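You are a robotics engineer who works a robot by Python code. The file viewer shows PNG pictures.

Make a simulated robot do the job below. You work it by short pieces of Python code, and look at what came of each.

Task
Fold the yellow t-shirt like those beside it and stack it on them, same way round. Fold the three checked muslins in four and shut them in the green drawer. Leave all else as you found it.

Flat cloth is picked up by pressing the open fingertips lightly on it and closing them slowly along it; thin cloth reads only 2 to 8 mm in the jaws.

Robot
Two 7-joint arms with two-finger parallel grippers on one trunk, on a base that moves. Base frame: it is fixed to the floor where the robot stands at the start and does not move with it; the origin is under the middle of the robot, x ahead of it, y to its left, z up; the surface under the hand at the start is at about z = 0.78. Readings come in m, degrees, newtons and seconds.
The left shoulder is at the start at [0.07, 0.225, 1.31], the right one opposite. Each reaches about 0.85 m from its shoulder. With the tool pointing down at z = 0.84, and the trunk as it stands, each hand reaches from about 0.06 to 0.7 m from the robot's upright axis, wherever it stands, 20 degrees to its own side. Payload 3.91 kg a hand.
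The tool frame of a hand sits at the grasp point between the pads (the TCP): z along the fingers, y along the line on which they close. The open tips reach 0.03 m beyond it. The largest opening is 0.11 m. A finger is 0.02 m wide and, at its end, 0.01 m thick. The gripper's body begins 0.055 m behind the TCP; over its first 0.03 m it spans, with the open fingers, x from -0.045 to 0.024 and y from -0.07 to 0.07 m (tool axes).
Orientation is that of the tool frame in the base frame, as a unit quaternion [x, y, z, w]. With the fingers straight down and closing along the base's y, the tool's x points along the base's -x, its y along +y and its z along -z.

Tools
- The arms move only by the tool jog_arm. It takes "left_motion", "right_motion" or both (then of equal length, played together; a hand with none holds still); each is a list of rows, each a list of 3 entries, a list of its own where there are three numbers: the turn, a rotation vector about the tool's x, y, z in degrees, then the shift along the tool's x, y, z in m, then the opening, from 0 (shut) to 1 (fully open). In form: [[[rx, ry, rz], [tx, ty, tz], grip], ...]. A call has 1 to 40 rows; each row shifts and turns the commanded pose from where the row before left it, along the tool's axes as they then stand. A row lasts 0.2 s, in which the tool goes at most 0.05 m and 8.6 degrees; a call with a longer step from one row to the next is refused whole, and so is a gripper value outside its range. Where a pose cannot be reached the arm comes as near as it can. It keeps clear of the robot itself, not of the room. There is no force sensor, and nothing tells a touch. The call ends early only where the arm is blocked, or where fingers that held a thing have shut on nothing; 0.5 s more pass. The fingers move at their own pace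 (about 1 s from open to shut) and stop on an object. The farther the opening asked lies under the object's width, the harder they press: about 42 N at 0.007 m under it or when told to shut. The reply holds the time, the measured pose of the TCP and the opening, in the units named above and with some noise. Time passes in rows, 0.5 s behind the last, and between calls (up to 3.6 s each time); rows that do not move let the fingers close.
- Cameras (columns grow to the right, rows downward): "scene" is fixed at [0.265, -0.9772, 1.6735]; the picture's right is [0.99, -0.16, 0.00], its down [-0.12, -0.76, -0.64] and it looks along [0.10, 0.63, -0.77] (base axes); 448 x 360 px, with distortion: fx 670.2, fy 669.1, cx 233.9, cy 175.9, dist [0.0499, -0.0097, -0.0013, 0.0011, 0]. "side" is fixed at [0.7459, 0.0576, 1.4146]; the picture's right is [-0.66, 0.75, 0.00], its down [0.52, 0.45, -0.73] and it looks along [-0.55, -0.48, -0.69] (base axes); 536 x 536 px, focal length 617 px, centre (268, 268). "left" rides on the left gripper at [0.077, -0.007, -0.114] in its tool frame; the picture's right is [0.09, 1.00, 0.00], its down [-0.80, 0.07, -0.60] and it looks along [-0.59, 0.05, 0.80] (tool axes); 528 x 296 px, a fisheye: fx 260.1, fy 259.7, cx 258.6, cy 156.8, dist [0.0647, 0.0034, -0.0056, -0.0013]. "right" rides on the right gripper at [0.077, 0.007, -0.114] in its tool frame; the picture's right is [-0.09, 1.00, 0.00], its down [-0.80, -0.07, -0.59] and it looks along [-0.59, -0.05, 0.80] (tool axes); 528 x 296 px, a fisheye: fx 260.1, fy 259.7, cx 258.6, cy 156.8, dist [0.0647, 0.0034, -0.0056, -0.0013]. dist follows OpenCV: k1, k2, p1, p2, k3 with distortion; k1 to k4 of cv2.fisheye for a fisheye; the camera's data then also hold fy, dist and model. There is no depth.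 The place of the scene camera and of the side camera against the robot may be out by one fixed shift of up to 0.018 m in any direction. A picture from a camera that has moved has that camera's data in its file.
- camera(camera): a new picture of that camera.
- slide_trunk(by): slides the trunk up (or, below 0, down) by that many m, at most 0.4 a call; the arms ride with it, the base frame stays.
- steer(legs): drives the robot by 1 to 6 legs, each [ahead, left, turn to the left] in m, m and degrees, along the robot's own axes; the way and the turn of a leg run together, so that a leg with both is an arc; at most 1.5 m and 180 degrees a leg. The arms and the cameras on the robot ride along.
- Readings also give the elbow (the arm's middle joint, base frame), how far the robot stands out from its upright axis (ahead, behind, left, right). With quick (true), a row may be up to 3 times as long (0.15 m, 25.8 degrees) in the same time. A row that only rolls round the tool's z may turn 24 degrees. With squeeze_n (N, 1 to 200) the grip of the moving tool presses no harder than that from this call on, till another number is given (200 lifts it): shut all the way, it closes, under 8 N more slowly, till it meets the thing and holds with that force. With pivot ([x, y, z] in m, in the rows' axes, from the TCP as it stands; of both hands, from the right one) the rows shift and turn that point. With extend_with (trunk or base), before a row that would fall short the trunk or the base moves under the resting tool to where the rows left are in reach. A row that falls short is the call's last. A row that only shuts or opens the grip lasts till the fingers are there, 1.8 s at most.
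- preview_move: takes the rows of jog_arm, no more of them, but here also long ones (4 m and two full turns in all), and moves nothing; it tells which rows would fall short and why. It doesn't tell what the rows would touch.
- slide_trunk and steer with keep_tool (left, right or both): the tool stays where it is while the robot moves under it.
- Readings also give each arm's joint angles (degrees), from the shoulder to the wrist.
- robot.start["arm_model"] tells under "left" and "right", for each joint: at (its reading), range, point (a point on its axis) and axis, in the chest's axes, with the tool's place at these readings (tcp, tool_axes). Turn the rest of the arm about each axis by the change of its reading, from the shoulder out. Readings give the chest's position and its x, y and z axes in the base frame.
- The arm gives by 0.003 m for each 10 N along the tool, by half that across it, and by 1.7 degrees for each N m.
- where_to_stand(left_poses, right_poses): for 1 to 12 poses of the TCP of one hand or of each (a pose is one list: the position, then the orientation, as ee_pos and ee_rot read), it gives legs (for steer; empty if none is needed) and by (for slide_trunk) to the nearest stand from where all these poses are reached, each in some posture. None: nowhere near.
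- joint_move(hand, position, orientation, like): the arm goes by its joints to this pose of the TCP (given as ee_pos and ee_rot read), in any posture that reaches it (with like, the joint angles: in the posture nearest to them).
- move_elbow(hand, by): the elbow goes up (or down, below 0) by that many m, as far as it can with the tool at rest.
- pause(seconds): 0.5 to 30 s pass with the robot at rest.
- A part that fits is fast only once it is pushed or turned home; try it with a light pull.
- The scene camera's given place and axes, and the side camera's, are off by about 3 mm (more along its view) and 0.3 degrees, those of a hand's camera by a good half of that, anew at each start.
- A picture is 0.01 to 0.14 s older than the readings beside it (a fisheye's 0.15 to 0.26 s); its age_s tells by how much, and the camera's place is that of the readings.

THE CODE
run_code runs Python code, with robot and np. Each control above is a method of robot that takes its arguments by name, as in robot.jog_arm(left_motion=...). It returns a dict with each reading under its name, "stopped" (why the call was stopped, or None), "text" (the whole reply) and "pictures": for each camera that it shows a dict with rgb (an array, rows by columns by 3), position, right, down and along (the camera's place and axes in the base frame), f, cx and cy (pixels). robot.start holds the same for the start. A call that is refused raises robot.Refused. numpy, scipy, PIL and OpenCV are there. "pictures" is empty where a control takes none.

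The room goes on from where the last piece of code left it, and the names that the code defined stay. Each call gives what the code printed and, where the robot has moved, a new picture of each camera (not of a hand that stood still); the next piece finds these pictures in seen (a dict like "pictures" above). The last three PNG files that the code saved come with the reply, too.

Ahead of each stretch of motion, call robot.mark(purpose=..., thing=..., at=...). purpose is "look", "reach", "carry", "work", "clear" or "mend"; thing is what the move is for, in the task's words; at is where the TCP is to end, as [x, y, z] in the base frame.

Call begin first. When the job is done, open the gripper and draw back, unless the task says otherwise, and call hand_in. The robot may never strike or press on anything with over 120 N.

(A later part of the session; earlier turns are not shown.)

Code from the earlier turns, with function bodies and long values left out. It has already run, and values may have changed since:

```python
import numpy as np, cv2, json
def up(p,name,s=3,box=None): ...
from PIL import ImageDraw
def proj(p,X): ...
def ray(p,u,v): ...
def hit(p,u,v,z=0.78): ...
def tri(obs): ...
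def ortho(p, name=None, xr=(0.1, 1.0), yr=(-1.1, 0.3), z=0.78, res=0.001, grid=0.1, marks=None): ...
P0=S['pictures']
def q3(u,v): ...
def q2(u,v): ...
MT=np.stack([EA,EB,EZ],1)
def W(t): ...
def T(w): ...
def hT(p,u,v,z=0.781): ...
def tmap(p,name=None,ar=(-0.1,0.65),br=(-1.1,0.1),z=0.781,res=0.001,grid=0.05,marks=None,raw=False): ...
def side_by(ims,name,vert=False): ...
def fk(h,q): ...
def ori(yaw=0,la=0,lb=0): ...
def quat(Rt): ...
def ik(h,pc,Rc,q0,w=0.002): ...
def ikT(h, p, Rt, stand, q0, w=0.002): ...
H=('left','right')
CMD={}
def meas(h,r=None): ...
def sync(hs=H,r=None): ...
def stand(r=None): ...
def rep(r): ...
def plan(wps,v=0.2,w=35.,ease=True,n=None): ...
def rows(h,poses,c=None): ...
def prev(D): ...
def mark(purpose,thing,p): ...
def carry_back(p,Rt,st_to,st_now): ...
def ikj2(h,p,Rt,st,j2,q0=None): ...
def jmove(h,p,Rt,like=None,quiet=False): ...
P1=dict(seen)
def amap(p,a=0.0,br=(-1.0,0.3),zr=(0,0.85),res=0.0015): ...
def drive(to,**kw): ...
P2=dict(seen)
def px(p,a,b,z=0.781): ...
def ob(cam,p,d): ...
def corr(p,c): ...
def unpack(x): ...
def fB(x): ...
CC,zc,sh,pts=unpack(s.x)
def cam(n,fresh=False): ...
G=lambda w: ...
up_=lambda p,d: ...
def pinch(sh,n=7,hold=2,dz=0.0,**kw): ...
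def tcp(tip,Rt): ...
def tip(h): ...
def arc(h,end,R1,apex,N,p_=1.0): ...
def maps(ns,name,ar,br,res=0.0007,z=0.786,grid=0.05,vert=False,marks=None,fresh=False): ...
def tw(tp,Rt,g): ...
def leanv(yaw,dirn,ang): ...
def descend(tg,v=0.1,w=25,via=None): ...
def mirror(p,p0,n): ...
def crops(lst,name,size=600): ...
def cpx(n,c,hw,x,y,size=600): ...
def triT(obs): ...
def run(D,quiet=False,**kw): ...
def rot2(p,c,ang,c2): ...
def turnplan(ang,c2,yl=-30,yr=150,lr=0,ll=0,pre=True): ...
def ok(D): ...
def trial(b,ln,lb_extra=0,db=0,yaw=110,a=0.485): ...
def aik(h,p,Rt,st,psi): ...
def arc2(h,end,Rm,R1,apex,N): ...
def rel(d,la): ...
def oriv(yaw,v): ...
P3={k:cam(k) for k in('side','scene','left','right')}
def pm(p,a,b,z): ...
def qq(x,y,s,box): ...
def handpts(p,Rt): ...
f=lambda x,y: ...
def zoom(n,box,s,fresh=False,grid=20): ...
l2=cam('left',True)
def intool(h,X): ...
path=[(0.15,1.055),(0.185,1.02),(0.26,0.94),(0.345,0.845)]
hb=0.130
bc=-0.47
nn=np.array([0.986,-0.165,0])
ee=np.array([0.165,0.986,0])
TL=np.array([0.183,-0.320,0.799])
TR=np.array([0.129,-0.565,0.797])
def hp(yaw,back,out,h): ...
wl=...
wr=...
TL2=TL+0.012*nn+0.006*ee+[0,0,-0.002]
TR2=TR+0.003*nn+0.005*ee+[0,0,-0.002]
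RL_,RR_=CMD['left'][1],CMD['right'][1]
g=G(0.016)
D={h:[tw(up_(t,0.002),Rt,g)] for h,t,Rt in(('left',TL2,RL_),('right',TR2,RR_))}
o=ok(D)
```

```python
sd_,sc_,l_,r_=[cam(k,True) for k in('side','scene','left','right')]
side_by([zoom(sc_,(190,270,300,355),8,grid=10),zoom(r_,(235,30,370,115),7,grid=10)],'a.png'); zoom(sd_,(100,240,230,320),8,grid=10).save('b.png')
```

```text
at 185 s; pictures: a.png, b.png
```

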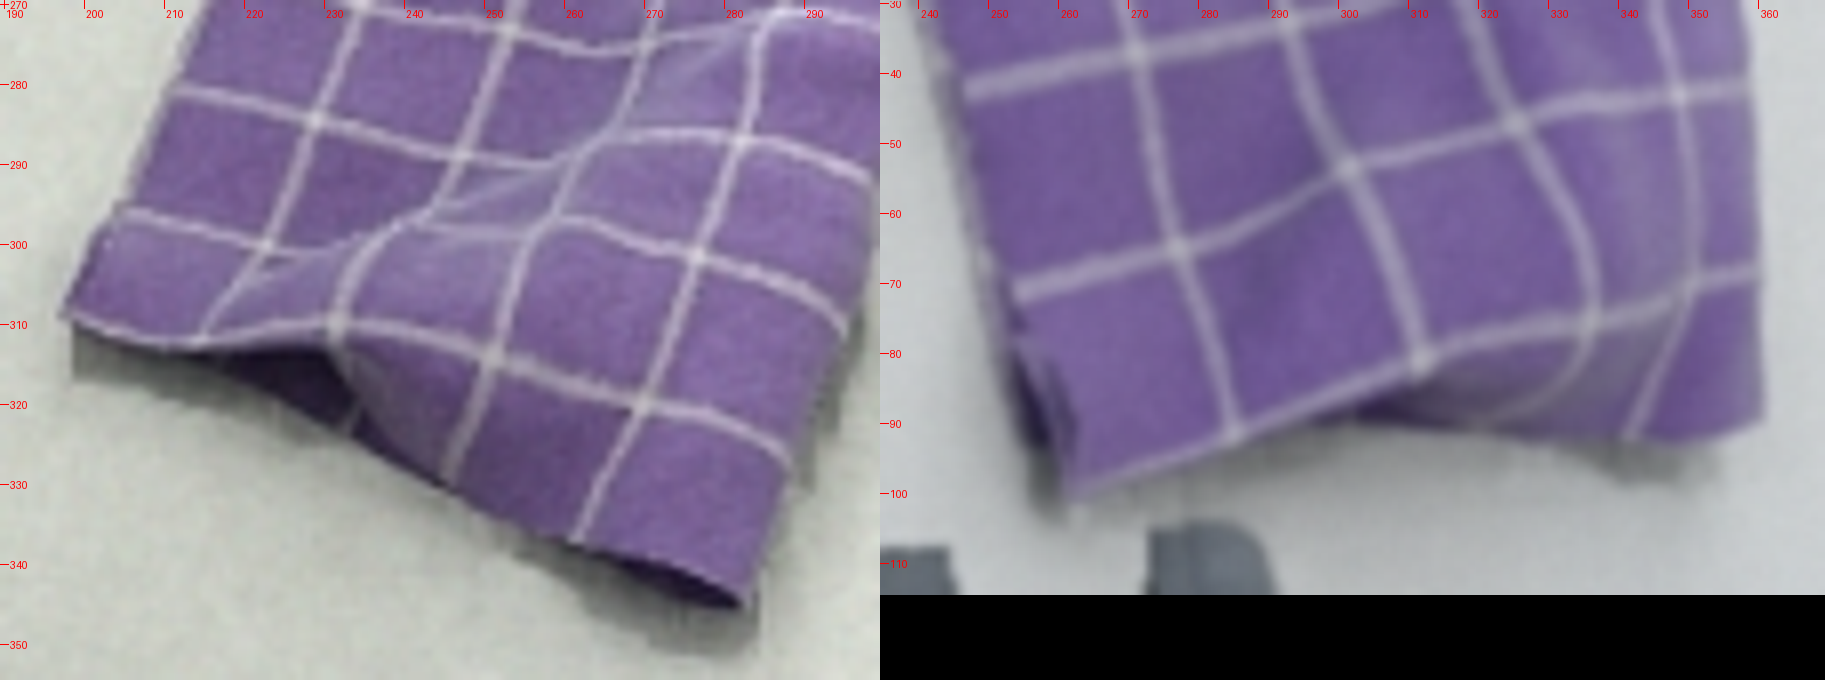

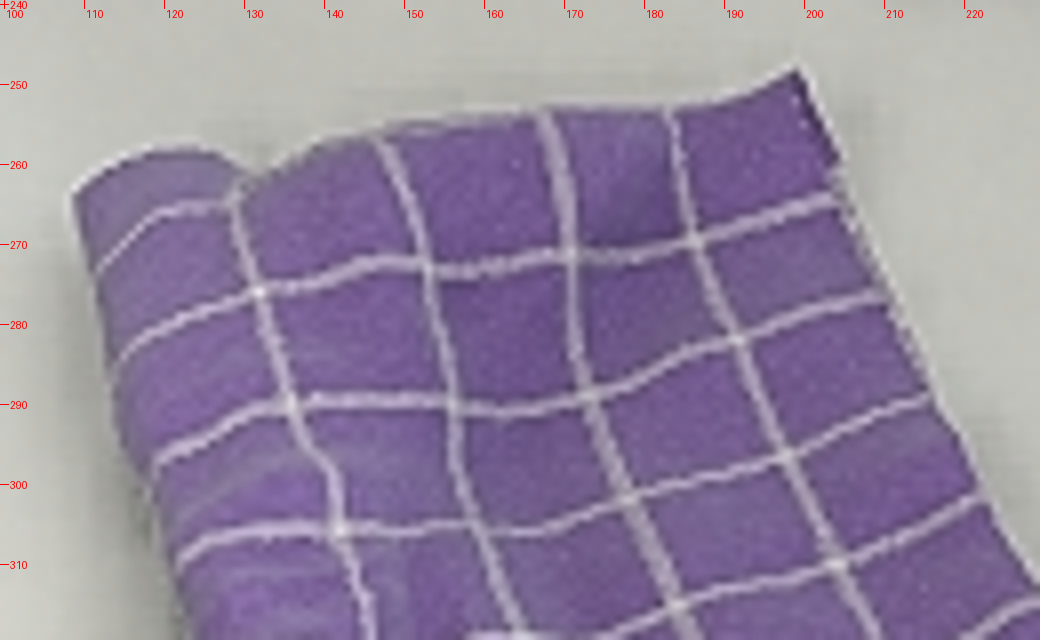

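```python
print('crease',triT([(sc_,197.5,309),(r_,261,100),(sd_,199,248)]),'arch',triT([(sc_,231.5,309.5),(r_,312,81),(sd_,168,254)]))
print('top L corner',triT([pm(sc_,0.152,-0.309,.787),pm(sd_,0.15,-0.3245,.787)]),'bottom L',triT([pm(sc_,0.175,-0.285,.787),pm(sd_,0.174,-0.297,.787)]))
RLq=ori(-185); tl=np.array([0.158,-0.338,0.7800])
D=descend({'left':(tl,RLq,G(0.026))},v=0.12,w=40,via={'left':[tw([0.15,-0.33,0.85],ori(-150,-12,4),G(0.026))]})
o=ok(D); print(o)
if o[0]:
    mark('mend','purple checked muslin',tcp(tl,RLq)); r=run(D)
```

```text
crease (array([ 0.1288, -0.5696,  0.7932]), array([0.001 , 0.001 , 0.0001])) arch (array([ 0.1798, -0.5667,  0.8062]), array([0.001 , 0.0022, 0.0019]))
top L corner (array([ 0.1535, -0.3174,  0.7974]), array([0.0001, 0.0001])) bottom L (array([ 0.1762, -0.2918,  0.7951]), array([0.0002, 0.0002]))
(True, 'every row is in reach')
left T [ 0.1577 -0.3382  0.8113] err mm [-0.3 -0.2  1.3] rot 0.3 w 0.0258 q [77, 30, -120, 97, -55, -15, -30] elb [ 0.1  -0.11  1.24]
right T [ 0.0731 -0.5792  0.8836] err mm [ 0.9  0.3 -0.3] rot 0.3 w 0.016 q [66, 54, -138, 132, 27, -54, -166] elb [ 0.   -0.93  1.22]
t 188.2 stand [np.float64(-0.2311), np.float64(-0.4707), np.float64(0.1), 1.3094]
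at 188 s; pictures: scene, left, side
```

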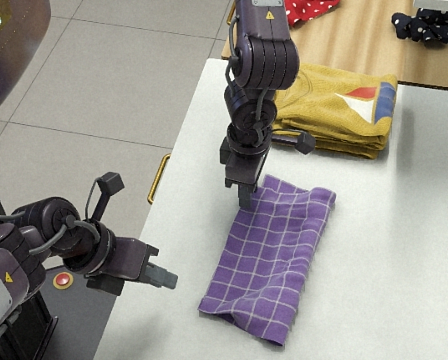

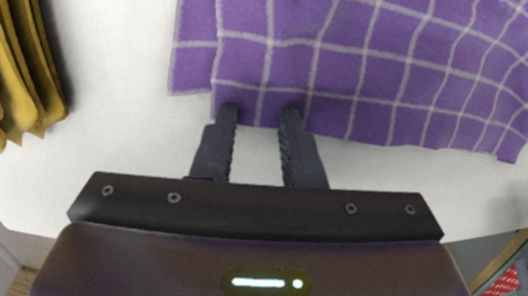

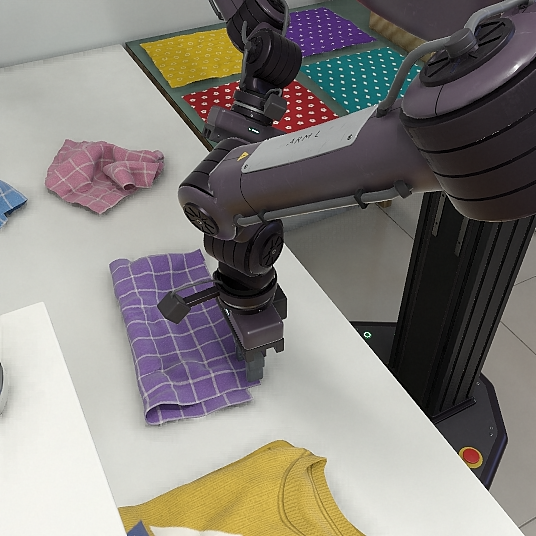

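```python
mark('mend','purple checked muslin',tcp(tl+[0.02,0.015,0.03],RLq))
r=pinch({'left':(0,-0.011)},n=6,quiet=True); print(r['left_gripper_width'])
t=tip('left')
D=plan({'left':[tw(t+[0.006,-0.002,0.025],RLq,0),tw(t+[0.024,0.012,0.04],ori(-188),0),tw(t+[0.026,0.028,0.02],ori(-190),0)]},v=0.05)
r=run(D); maps(['scene','side'],'a.png',(0.05,0.35),(-0.66,-0.26),res=0.0005,z=0.787,fresh=True)
```

```text
0.0017
left T [ 0.184  -0.3203  0.8291] err mm [ 0.   0.7 -0.9] rot 0.2 w 0.0017 q [81, 32, -120, 96, -56, -11, -38] elb [ 0.1  -0.1   1.26]
right T [ 0.0735 -0.5793  0.8835] err mm [ 1.3  0.3 -0.4] rot 0.4 w 0.016 q [66, 54, -138, 132, 28, -54, -166] elb [ 0.   -0.93  1.22]
t 192.4 stand [np.float64(-0.2311), np.float64(-0.4707), np.float64(0.1), 1.3093]
at 192 s; pictures: scene, left, side, a.png
```

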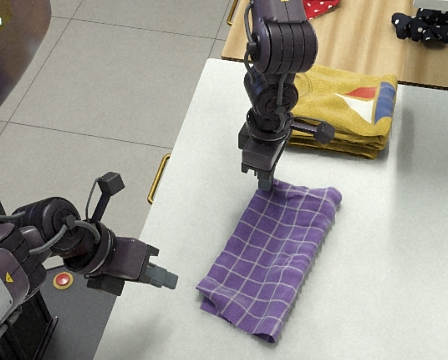

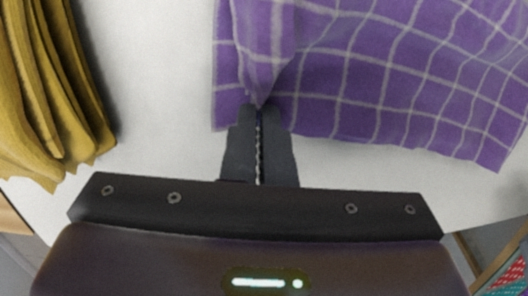

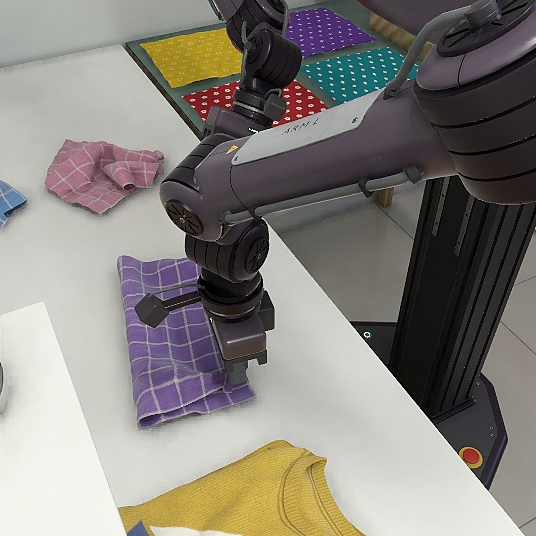

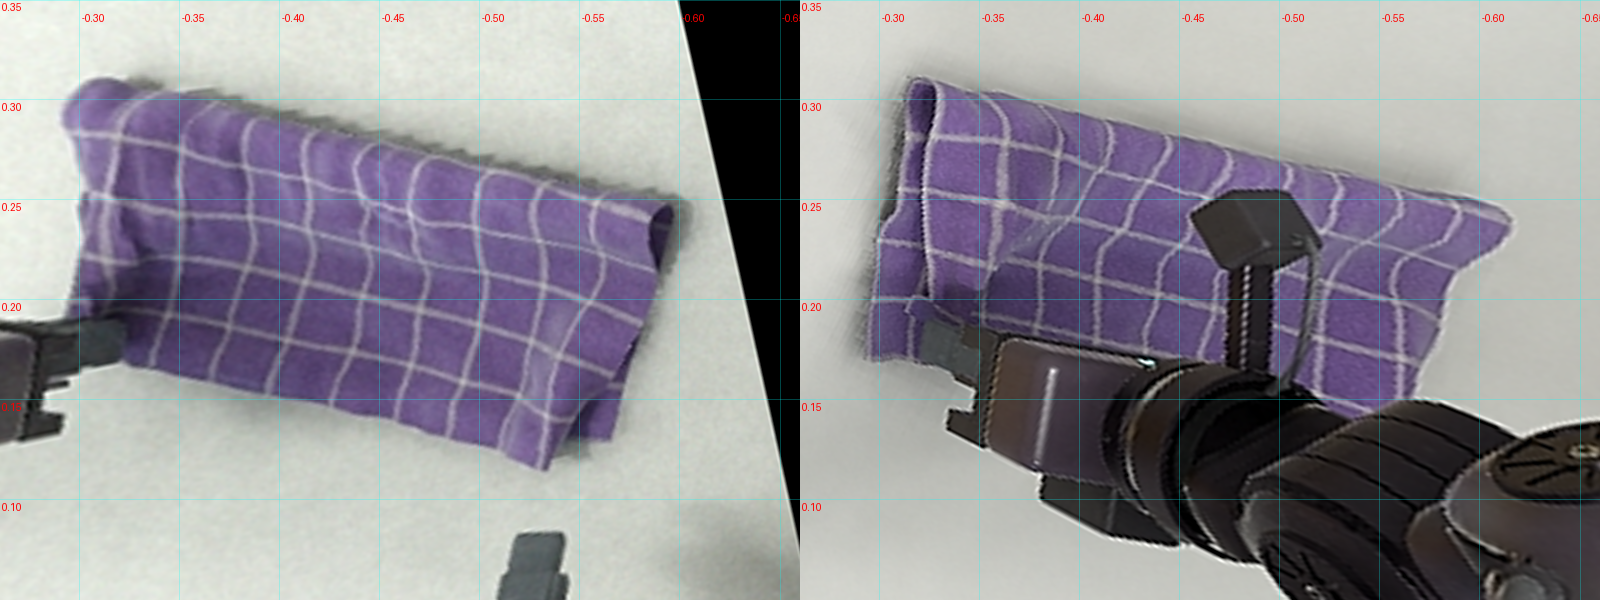

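```python
sd_,sc_,l_,r_=[cam(k,True) for k in('side','scene','left','right')]
side_by([zoom(sc_,(185,260,295,350),8,grid=10),zoom(r_,(225,10,370,115),7,grid=10)],'a.png'); zoom(l_,(190,40,528,190),5,grid=10).save('b.png')
```

```text
at 192 s; pictures: a.png, b.png
```

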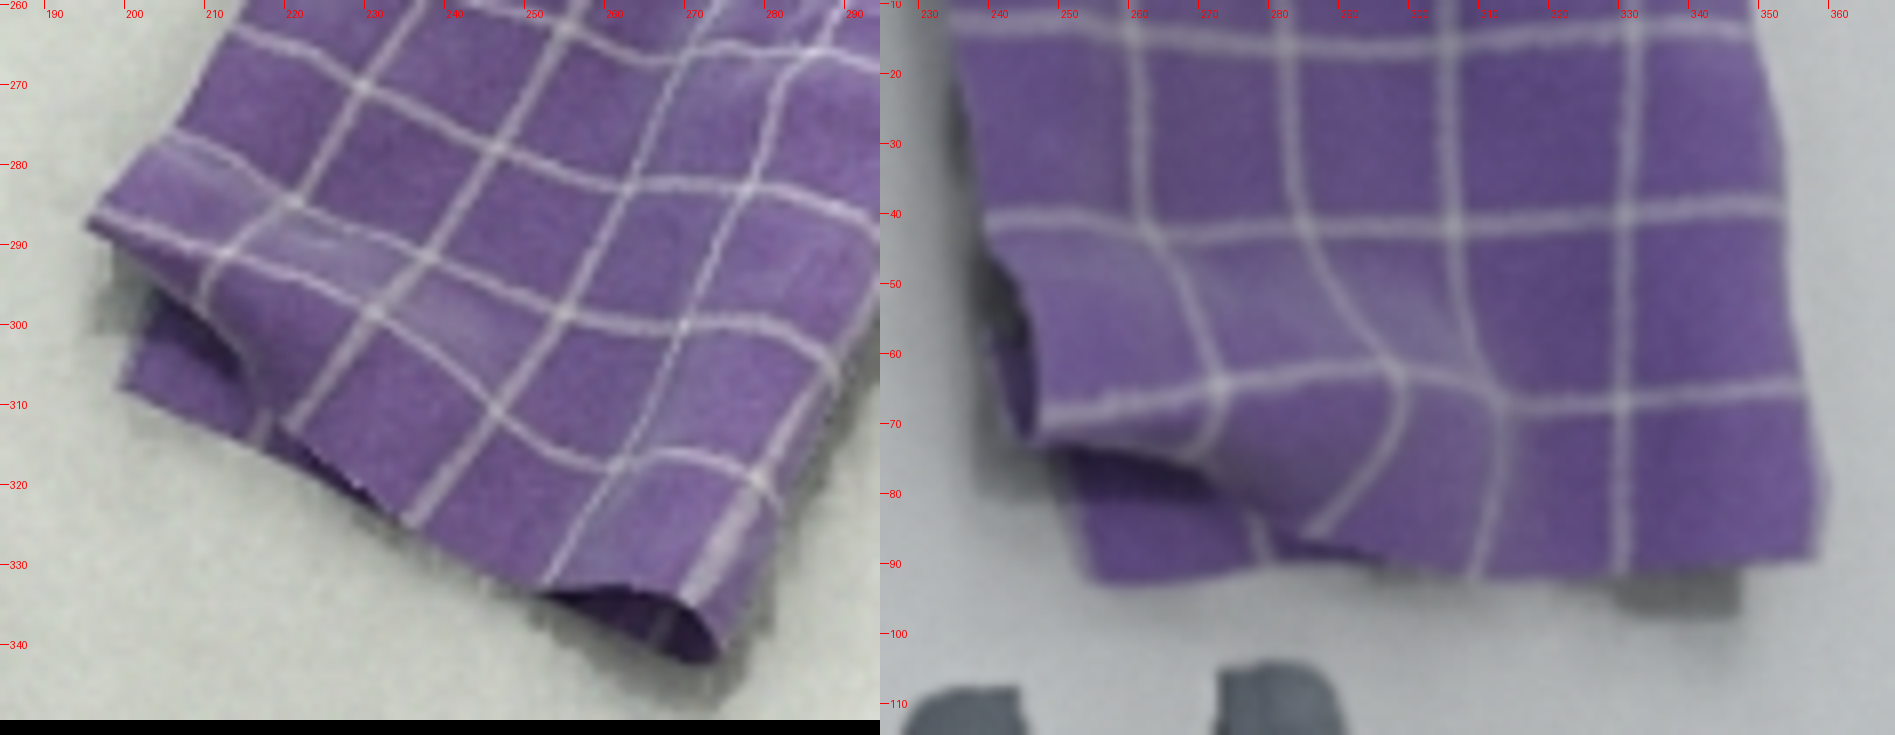

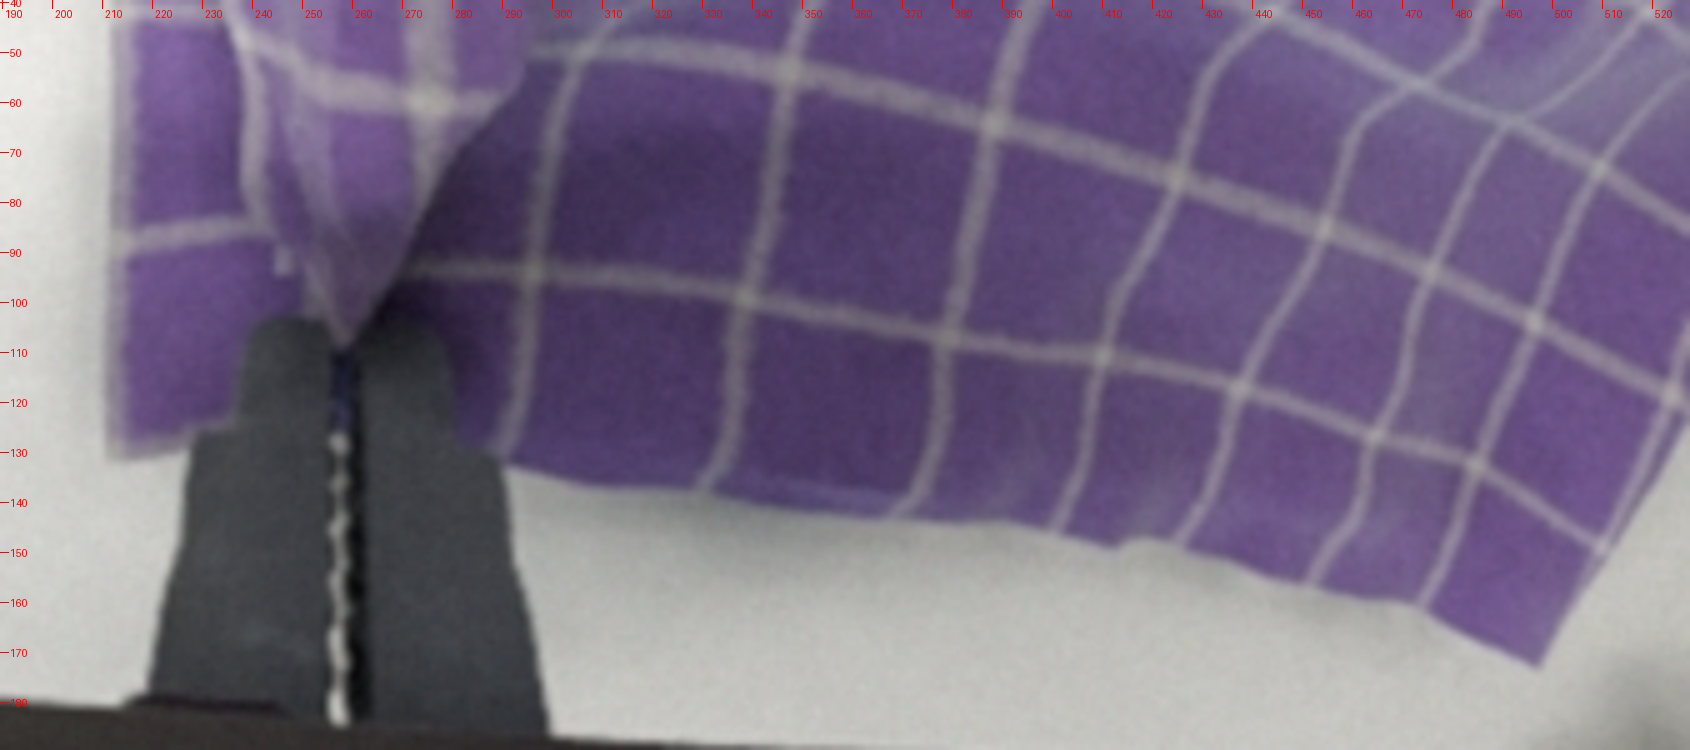

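```python
t=tip('left'); Rt=CMD['left'][1]; t=np.array([0.180,-0.322,0.7835]); e=np.array([0.17,0.985,0])
mark('clear','purple checked muslin',up_(t,0.09))
D={'left':[tw(up_(t,0.008),Rt,0),tw(up_(t,0.002),Rt,0),tw(t,Rt,0)]+[tw(t+e*0.013*k,Rt,G(0.003+0.026*k)) for k in(0.3,0.6,1,1)]+[tw(t+e*0.014+[0,0,d],Rt,G(0.03)) for d in(0.006,0.025,0.05)]}
r=run(D); maps(['scene','side'],'a.png',(0.05,0.35),(-0.66,-0.26),res=0.0005,z=0.787,fresh=True)
```

```text
left T [ 0.1827 -0.3075  0.8627] err mm [ 0.3  0.7 -0.8] rot 0.5 w 0.0288 q [86, 36, -120, 102, -58, -10, -37] elb [ 0.09 -0.08  1.28]
right T [ 0.0735 -0.5789  0.8835] err mm [ 1.3  0.6 -0.4] rot 0.4 w 0.016 q [66, 54, -138, 132, 27, -54, -166] elb [ 0.   -0.93  1.22]
t 195.0 stand [np.float64(-0.2311), np.float64(-0.4707), np.float64(0.1), 1.3085]
at 195 s; pictures: scene, left, side, a.png
```

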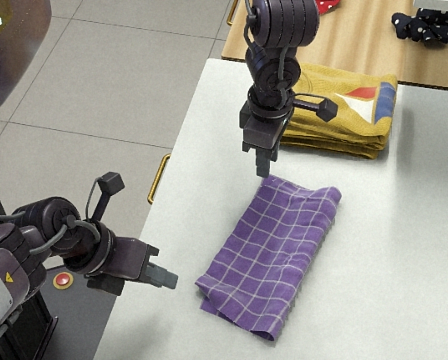

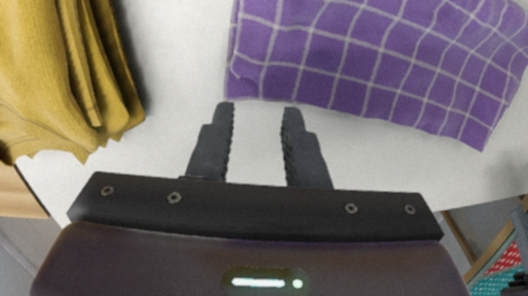

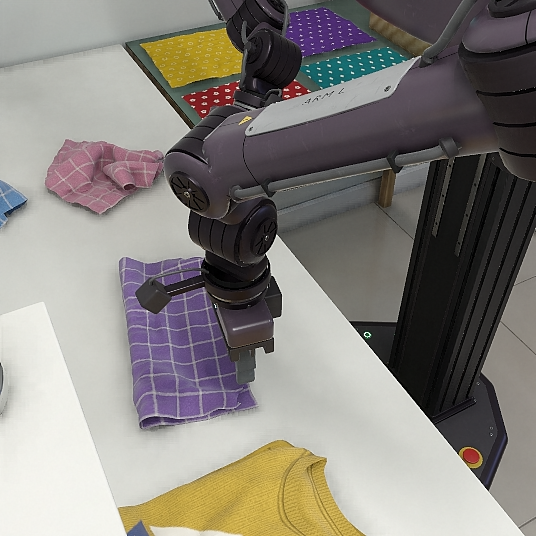

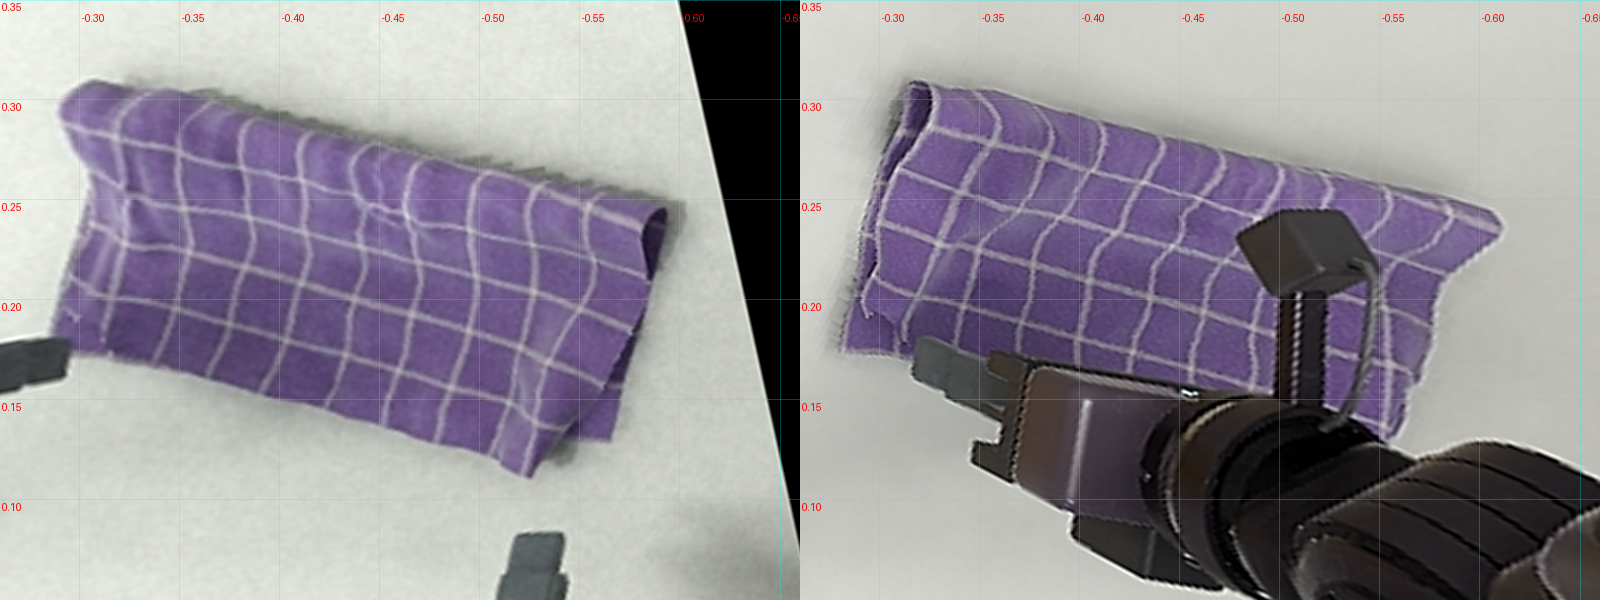

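```python
pr=corr(P1['right'],CC['right'])
print('stool foot',T(hit(pr,*q3(1385,565),0)),T(hit(pr,*q3(1350,715),0)))
sd0=corr(P0['side'],CC['side']); print('green legs',T(hit(sd0,481,294,0)),T(hit(sd0,385,206,0)))
side_by([tmap(cam('right',True),ar=(-1.6,0.2),br=(-1.4,0.6),z=0,res=0.003,grid=0.2),tmap(corr(P1['right'],CC['right']),ar=(-1.6,0.2),br=(-1.4,0.6),z=0,res=0.003,grid=0.2)],'a.png')
side_by([tmap(P3['right'],ar=(-1.6,0.2),br=(-1.4,0.6),z=0,res=0.003,grid=0.2),tmap(P3['left'],ar=(-1.6,0.2),br=(-1.4,0.6),z=0,res=0.003,grid=0.2)],'b.png')
side_by([zoom('scene',(135,140,190,215),8,grid=10),zoom(P3['right'],(420,0,470,75),8,grid=10),zoom(corr(P2['left'],CC['left']),(135,0,185,40),8,grid=10),zoom(P3['left'],(85,120,135,190),8,grid=10)],'c.png')
```

```text
stool foot [-1.42898539  0.22100019  0.        ] [-1.80858439  0.69992852  0.        ]
green legs [-0.87788047 -0.80713125  0.        ] [-0.87277816 -1.3265986   0.        ]
at 195 s; pictures: a.png, b.png, c.png
```

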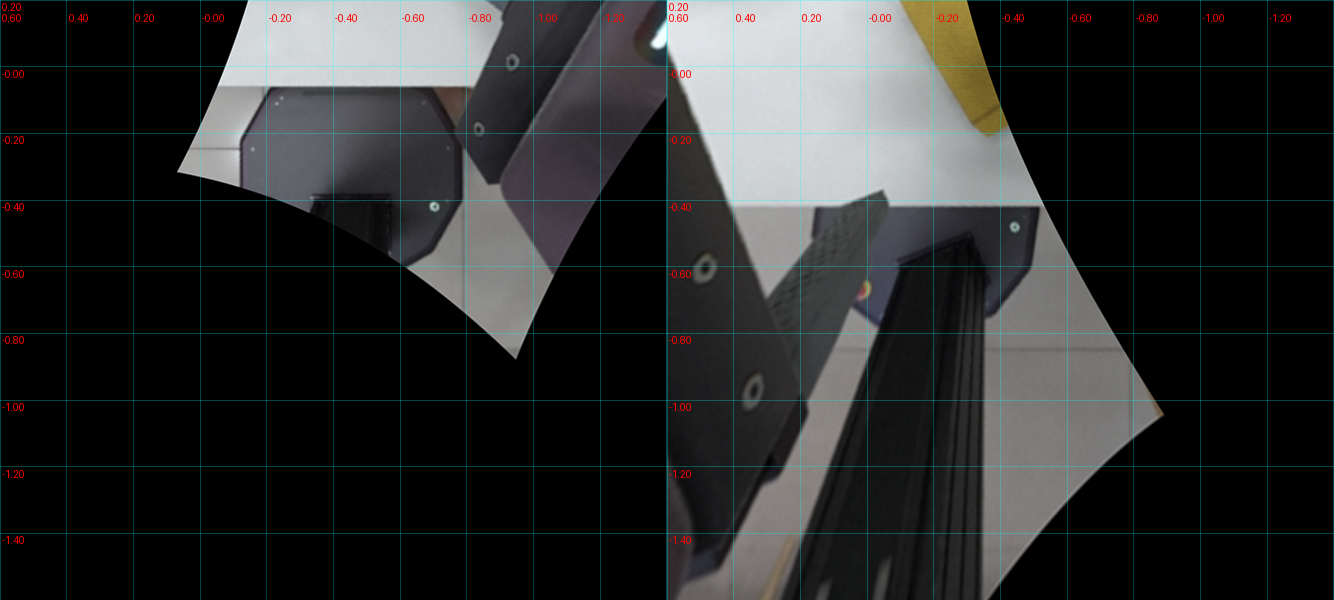

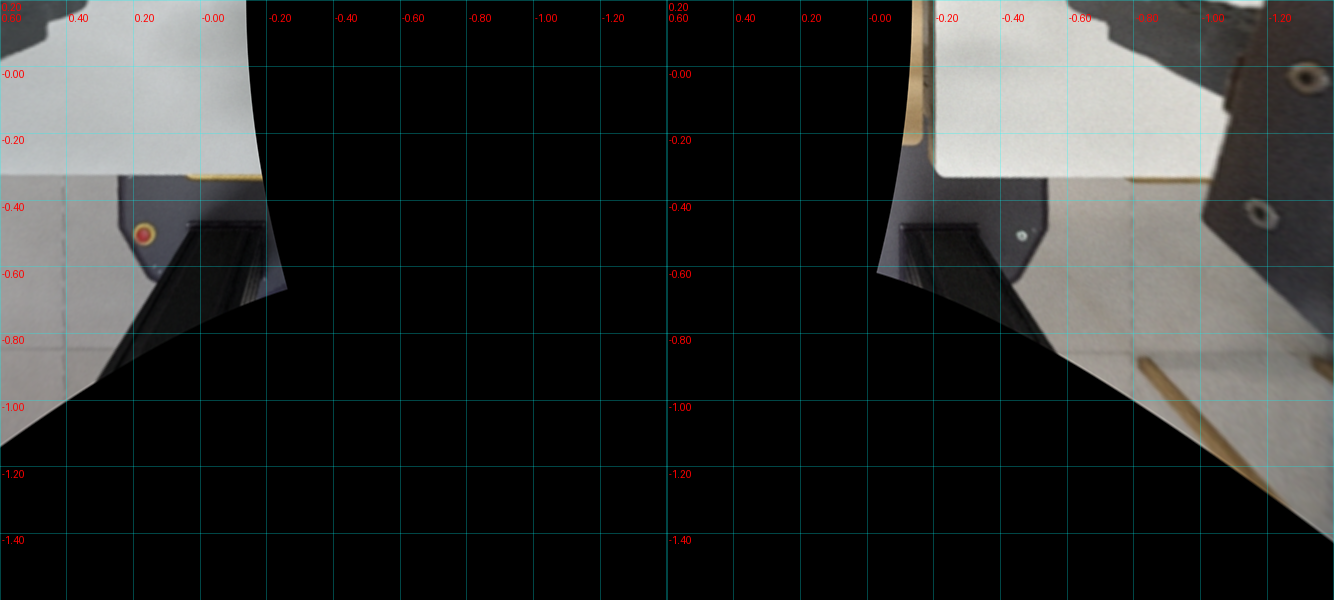

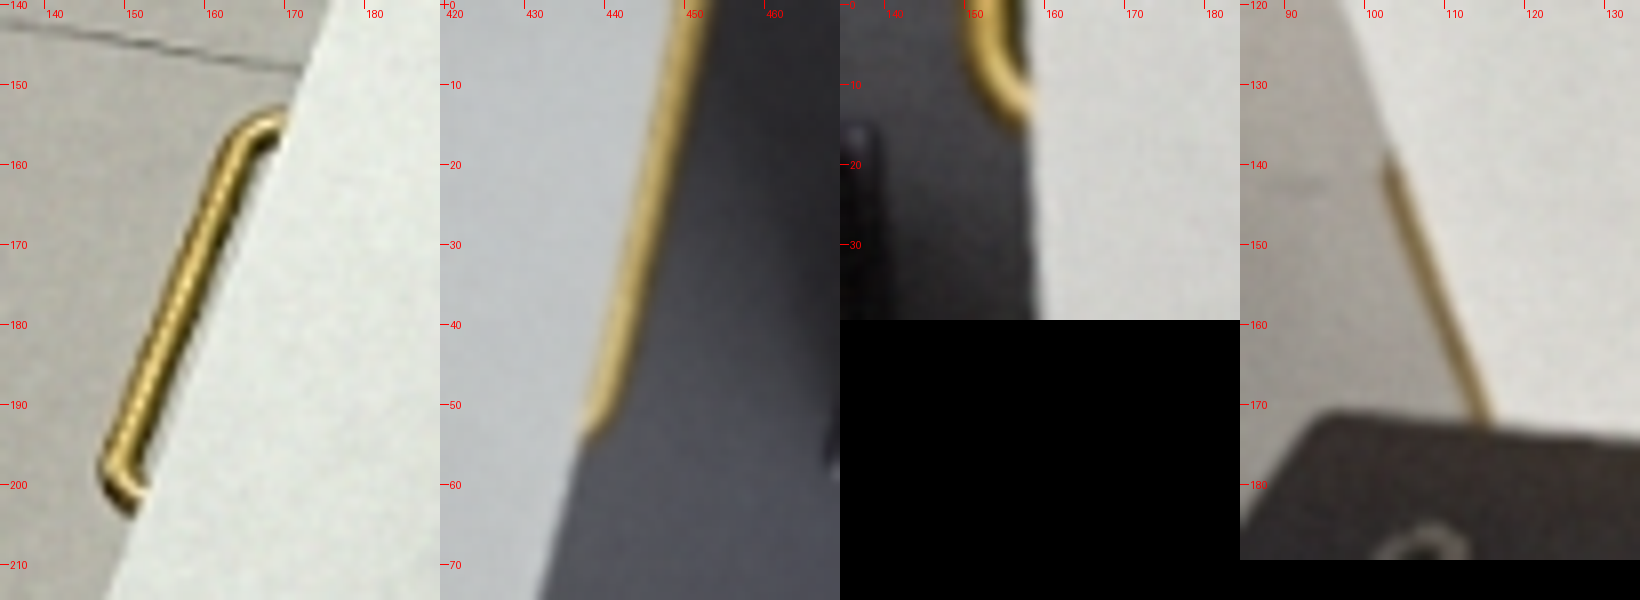

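```python
sc_=cam('scene'); p2l=corr(P2['left'],CC['left'])
print('R end',triT([(sc_,151.5,201.5),(p2l,157,12.5)]))
print('L end',triT([(sc_,165,158),(P3['right'],437.5,52),(P3['left'],104,141)]))
for z in(0.68,0.69,0.70,0.71): print(z,hT(sc_,156.5,178,z),hT(p2l,153,2,z),hT(P3['right'],445,25,z))
```

```text
R end (array([-0.0293, -0.3246,  0.7007]), array([0.0017, 0.0017]))
L end (array([-0.034 , -0.2138,  0.6989]), array([0.0008, 0.0021, 0.0018]))
0.68 [-0.0418 -0.2526  0.68  ] [-0.0433 -0.3141  0.68  ] [-0.0415 -0.248   0.68  ]
0.69 [-0.0385 -0.2604  0.69  ] [-0.0394 -0.3135  0.69  ] [-0.0373 -0.2505  0.69  ]
0.7 [-0.0352 -0.2683  0.7   ] [-0.0355 -0.3128  0.7   ] [-0.0331 -0.2529  0.7   ]
0.71 [-0.0319 -0.2761  0.71  ] [-0.0316 -0.3122  0.71  ] [-0.0289 -0.2553  0.71  ]
at 195 s; pictures: none, as the robot has not moved
```

```python
print('green top z',triT([(sd0,233,152),(l2,222,55)]))
for uv in[(430,63),(371,26),(535,40)]: print(hT(sd0,*uv,0.765))
for uv in[(141,153),(94,152),(135,100),(88,98)]:
    d=MT.T@ray(l2,*uv); o=T(l2['position']); print(uv,[ (o+d*(b-o[1])/d[1]).round(2).tolist() for b in(-1.0,-1.15,-1.3)])
zoom(l2,(0,30,280,180),5).save('a.png')
```

```text
green top z (array([-0.0188, -0.7836,  0.7985]), array([0.0087, 0.0087]))
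[-0.6227 -0.9591  0.765 ]
[-0.6228 -1.2051  0.765 ]
[-0.9388 -0.9411  0.765 ]
(141, 153) [[-0.39, -1.0, 1.07], [-0.52, -1.15, 1.11], [-0.66, -1.3, 1.14]]
(94, 152) [[-0.64, -1.0, 1.1], [-0.83, -1.15, 1.14], [-1.02, -1.3, 1.19]]
(135, 100) [[-0.42, -1.0, 0.89], [-0.56, -1.15, 0.89], [-0.7, -1.3, 0.89]]
(88, 98) [[-0.68, -1.0, 0.89], [-0.88, -1.15, 0.89], [-1.07, -1.3, 0.89]]
at 195 s; pictures: a.png
```

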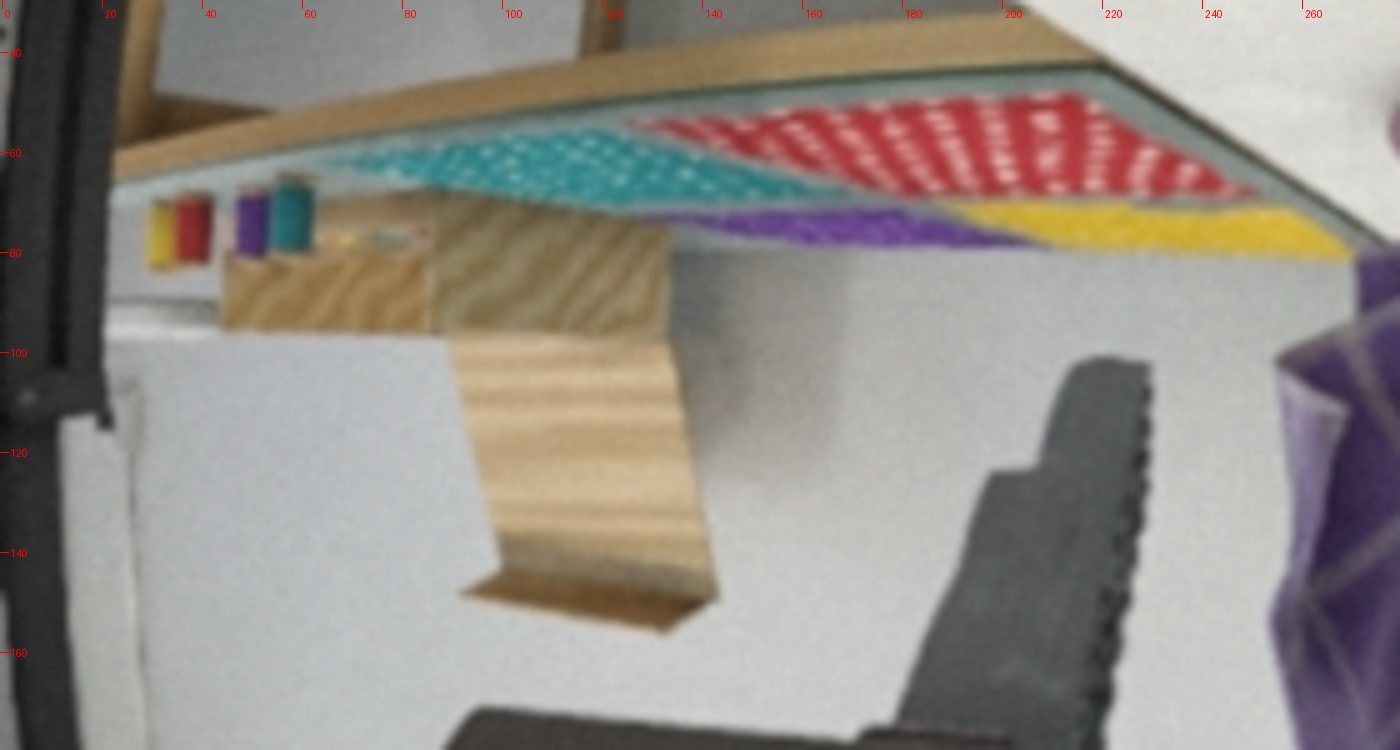

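```python
mark('reach','green drawer',[-0.13,-0.27,0.86])
r=drive([-0.55,-0.44,0])
RH=ori(-90,-55,0); bar=np.array([-0.035,-0.267,0.70])
pre=bar-0.06*RH[:,2]
D=plan({'left':[(np.array([-0.13,-0.27,0.80]),ori(-125,-35,0),G(0.034)),(pre,RH,G(0.034))]},v=0.12,w=40)
o=ok(D); print(o)
if o[0]:
    mark('reach','green drawer',bar); r=run(D)
    p=cam('left',True); I=zoom(p,(130,20,400,200),5); Dr=ImageDraw.Draw(I)
    for b in np.arange(-0.32,-0.2,0.02):
        u,v=(proj(p,W([-0.035,b,0.70]))-[130,20]+.5)*5; Dr.ellipse([u-4,v-4,u+4,v+4],outline='red',width=2)
    I.save('a.png')
```

```text
left T [-0.143  -0.2769  0.8636] err mm [0. 0. 0.] rot 0.0 w 0.0288 q [86, 36, -120, 101, -58, -10, -37] elb [-0.24 -0.05  1.28]
right T [-0.2523 -0.5484  0.8841] err mm [0. 0. 0.] rot 0.0 w 0.016 q [66, 54, -138, 132, 26, -54, -165] elb [-0.32 -0.9   1.22]
t 197.0 stand [np.float64(-0.5574), np.float64(-0.4403), np.float64(0.4), 1.3085]
(True, 'every row is in reach')
left T [-0.0825 -0.2672  0.7338] err mm [ 1.6 -0.2 -0.6] rot 0.3 w 0.0349 q [46, 33, -125, 78, 41, -47, 0] elb [-0.31 -0.07  1.12]
right T [-0.2504 -0.5488  0.8836] err mm [ 1.9 -0.3 -0.5] rot 0.2 w 0.016 q [66, 54, -138, 132, 27, -54, -166] elb [-0.32 -0.9   1.22]
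t 200.6 stand [np.float64(-0.5572), np.float64(-0.4403), np.float64(0.4), 1.3081]
at 201 s; pictures: scene, right, left, side, a.png
```

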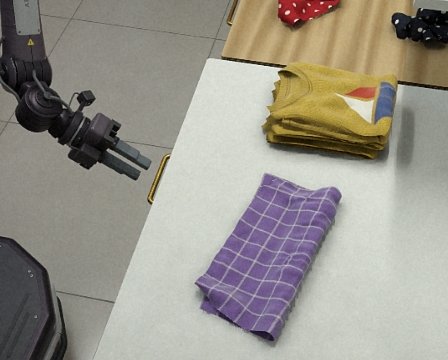

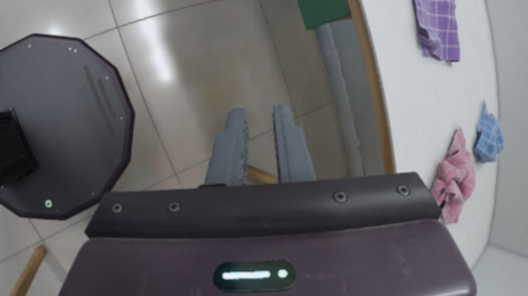

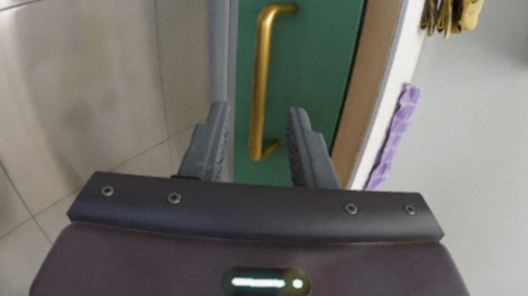

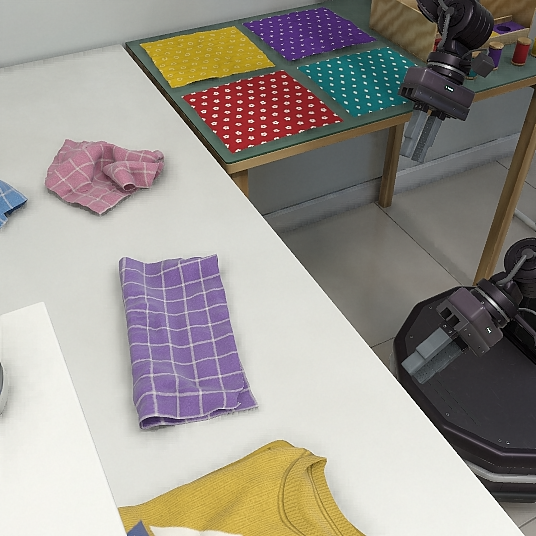

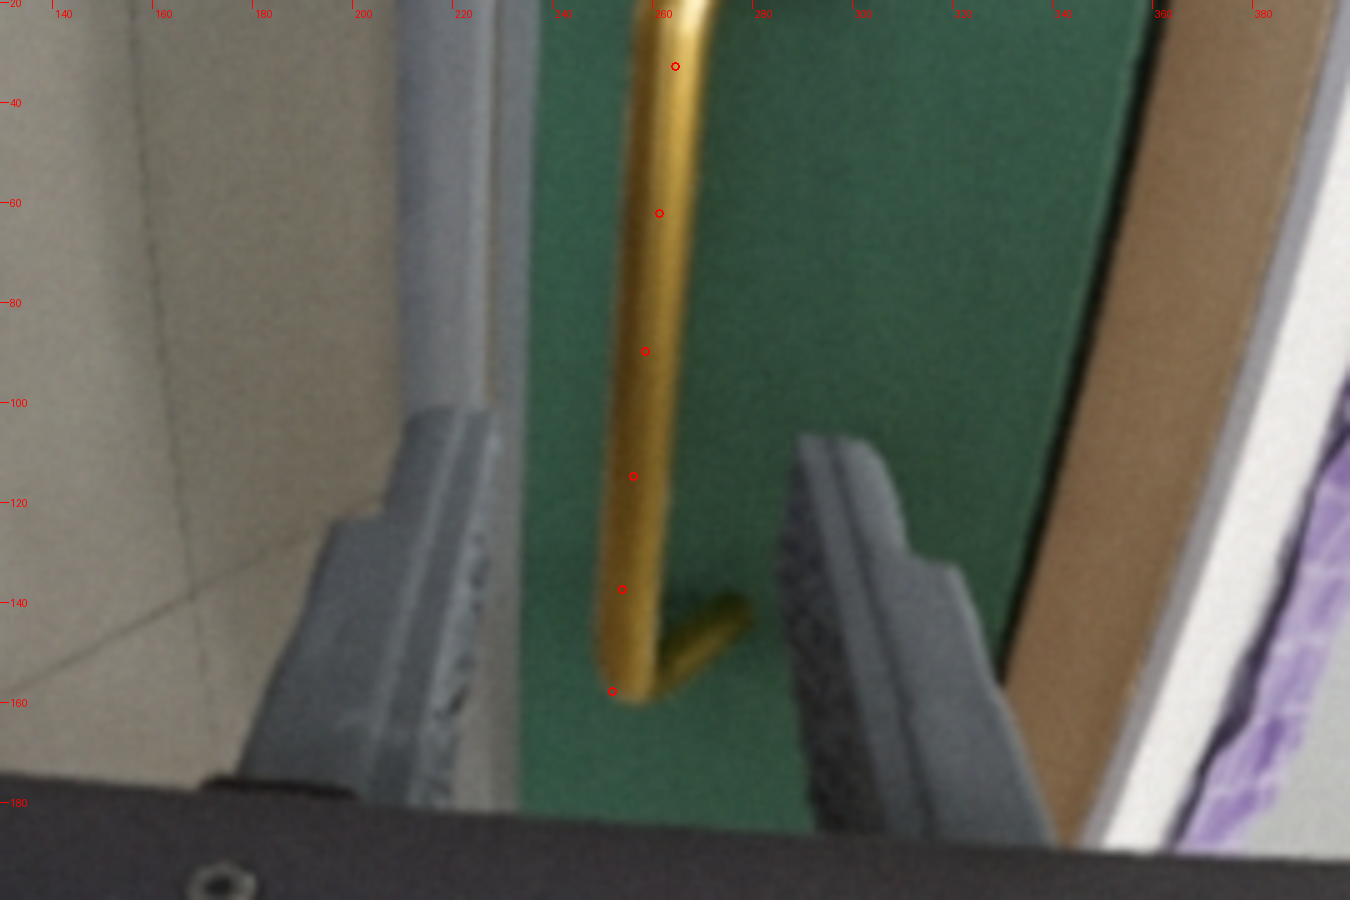

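```python
print('foot',hT(p,277,143,0.70),hT(p,297,9,0.70))
gp=bar-0.013*RH[:,2]
D=plan({'left':[(gp,RH,G(0.03))]},v=0.06); D['left']+=[(gp,RH,G(0.015)),(gp,RH,0),(gp,RH,0)]
r=run(D)
mark('work','green drawer',gp+[-0.15,0,0])
D={'left':[(gp+[-d,0,0],RH,0) for d in (0.002,0.006,0.012,0.022,0.036,0.052,0.07,0.09,0.11,0.128,0.142,0.15)]}
r=run(D)
```

```text
foot [ 0.0061 -0.3255  0.7   ] [ 0.0056 -0.2048  0.7   ]
left T [-0.0432 -0.2671  0.7075] err mm [ 2.4 -0.1  0. ] rot 0.2 w 0.0097 q [43, 28, -120, 65, 33, -41, 5] elb [-0.31 -0.09  1.1 ]
right T [-0.2501 -0.5487  0.8833] err mm [ 2.2 -0.3 -0.8] rot 0.2 w 0.016 q [66, 54, -138, 132, 27, -54, -166] elb [-0.32 -0.9   1.22]
t 203.2 stand [np.float64(-0.5572), np.float64(-0.4403), np.float64(0.4), 1.3081]
left T [-0.1876 -0.2669  0.7075] err mm [8.  0.1 0. ] rot 0.4 w 0.0097 q [30, 32, -123, 77, 62, -44, -17] elb [-0.37 -0.07  1.08]
right T [-0.2499 -0.5487  0.8835] err mm [ 2.4 -0.3 -0.6] rot 0.2 w 0.016 q [66, 54, -138, 132, 27, -54, -166] elb [-0.32 -0.9   1.22]
t 206.0 stand [np.float64(-0.5572), np.float64(-0.4403), np.float64(0.4), 1.3085]
at 206 s; pictures: scene, left, side
```

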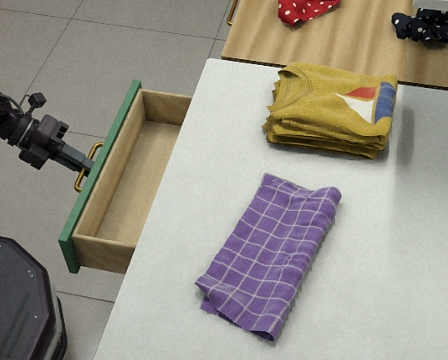

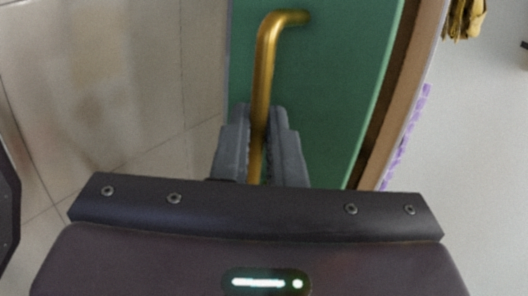

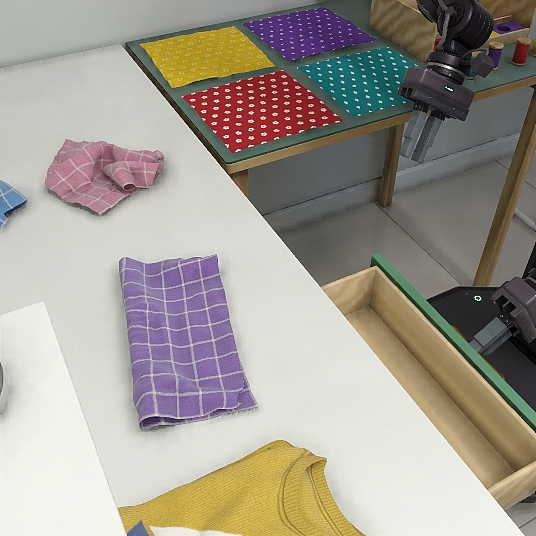

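```python
mark('work','green drawer',gp+[-0.248,0,0])
D={'left':[(gp+[-d,0,0],RH,0) for d in (0.156,0.168,0.182,0.196,0.208,0.22,0.23,0.238,0.244,0.248)]}
o=ok(D); print(o)
if o[0]: r=run(D)
```

```text
(True, 'every row is in reach')
left T [-0.2854 -0.2669  0.7076] err mm [8.3 0.1 0.1] rot 0.5 w 0.0097 q [10, 34, -111, 79, 75, -33, -33] elb [-0.45 -0.06  1.05]
right T [-0.2501 -0.5488  0.8834] err mm [ 2.2 -0.4 -0.7] rot 0.2 w 0.016 q [66, 54, -138, 132, 27, -54, -166] elb [-0.32 -0.9   1.22]
t 208.4 stand [np.float64(-0.5572), np.float64(-0.4403), np.float64(0.4), 1.3085]
at 208 s; pictures: scene, left, side
```

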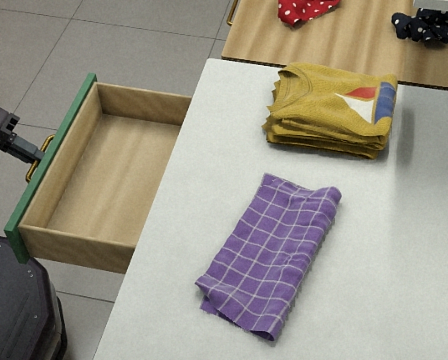

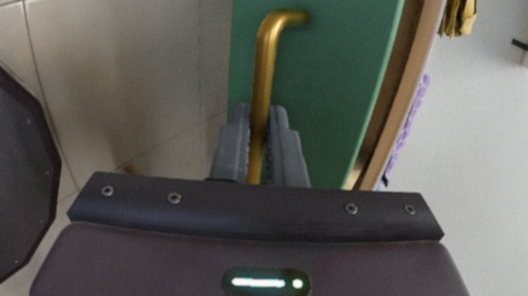

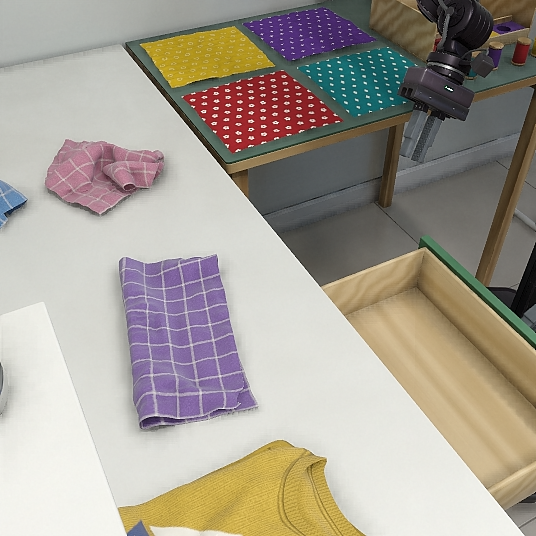

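```python
sd_,sc_=cam('side'),cam('scene')
side_by([zoom(sc_,(0,60,200,285),4,grid=10),zoom(sd_,(310,225,536,520),3,grid=10)],'a.png')
print('front top R',triT([(sc_,5,229),(sd_,424,236)]))
print('inner top R',triT([(sc_,25,225),(sd_,424,251)]))
for z in(0.655,0.665,0.675): print(z,'floor R corner (side)',hT(sd_,417,287,z),'floor L corner (scene)',hT(sc_,103,113,z),'L floor (side)',hT(sd_,490,487,z))
maps(['scene','side'],'b.png',(0.05,0.35),(-0.66,-0.26),res=0.0005,z=0.787,grid=0.02)
```

```text
front top R (array([-0.2327, -0.472 ,  0.7507]), array([0.0022, 0.0022]))
inner top R (array([-0.2128, -0.449 ,  0.7408]), array([0.0015, 0.0015]))
0.655 floor R corner (side) [-0.2186 -0.4501  0.655 ] floor L corner (scene) [-0.2163 -0.0817  0.655 ] L floor (side) [-0.0766 -0.1096  0.655 ]
0.665 floor R corner (side) [-0.211  -0.4428  0.665 ] floor L corner (scene) [-0.2113 -0.091   0.665 ] L floor (side) [-0.0709 -0.1068  0.665 ]
0.675 floor R corner (side) [-0.2034 -0.4355  0.675 ] floor L corner (scene) [-0.2064 -0.1003  0.675 ] L floor (side) [-0.0651 -0.104   0.675 ]
at 208 s; pictures: a.png, b.png
```

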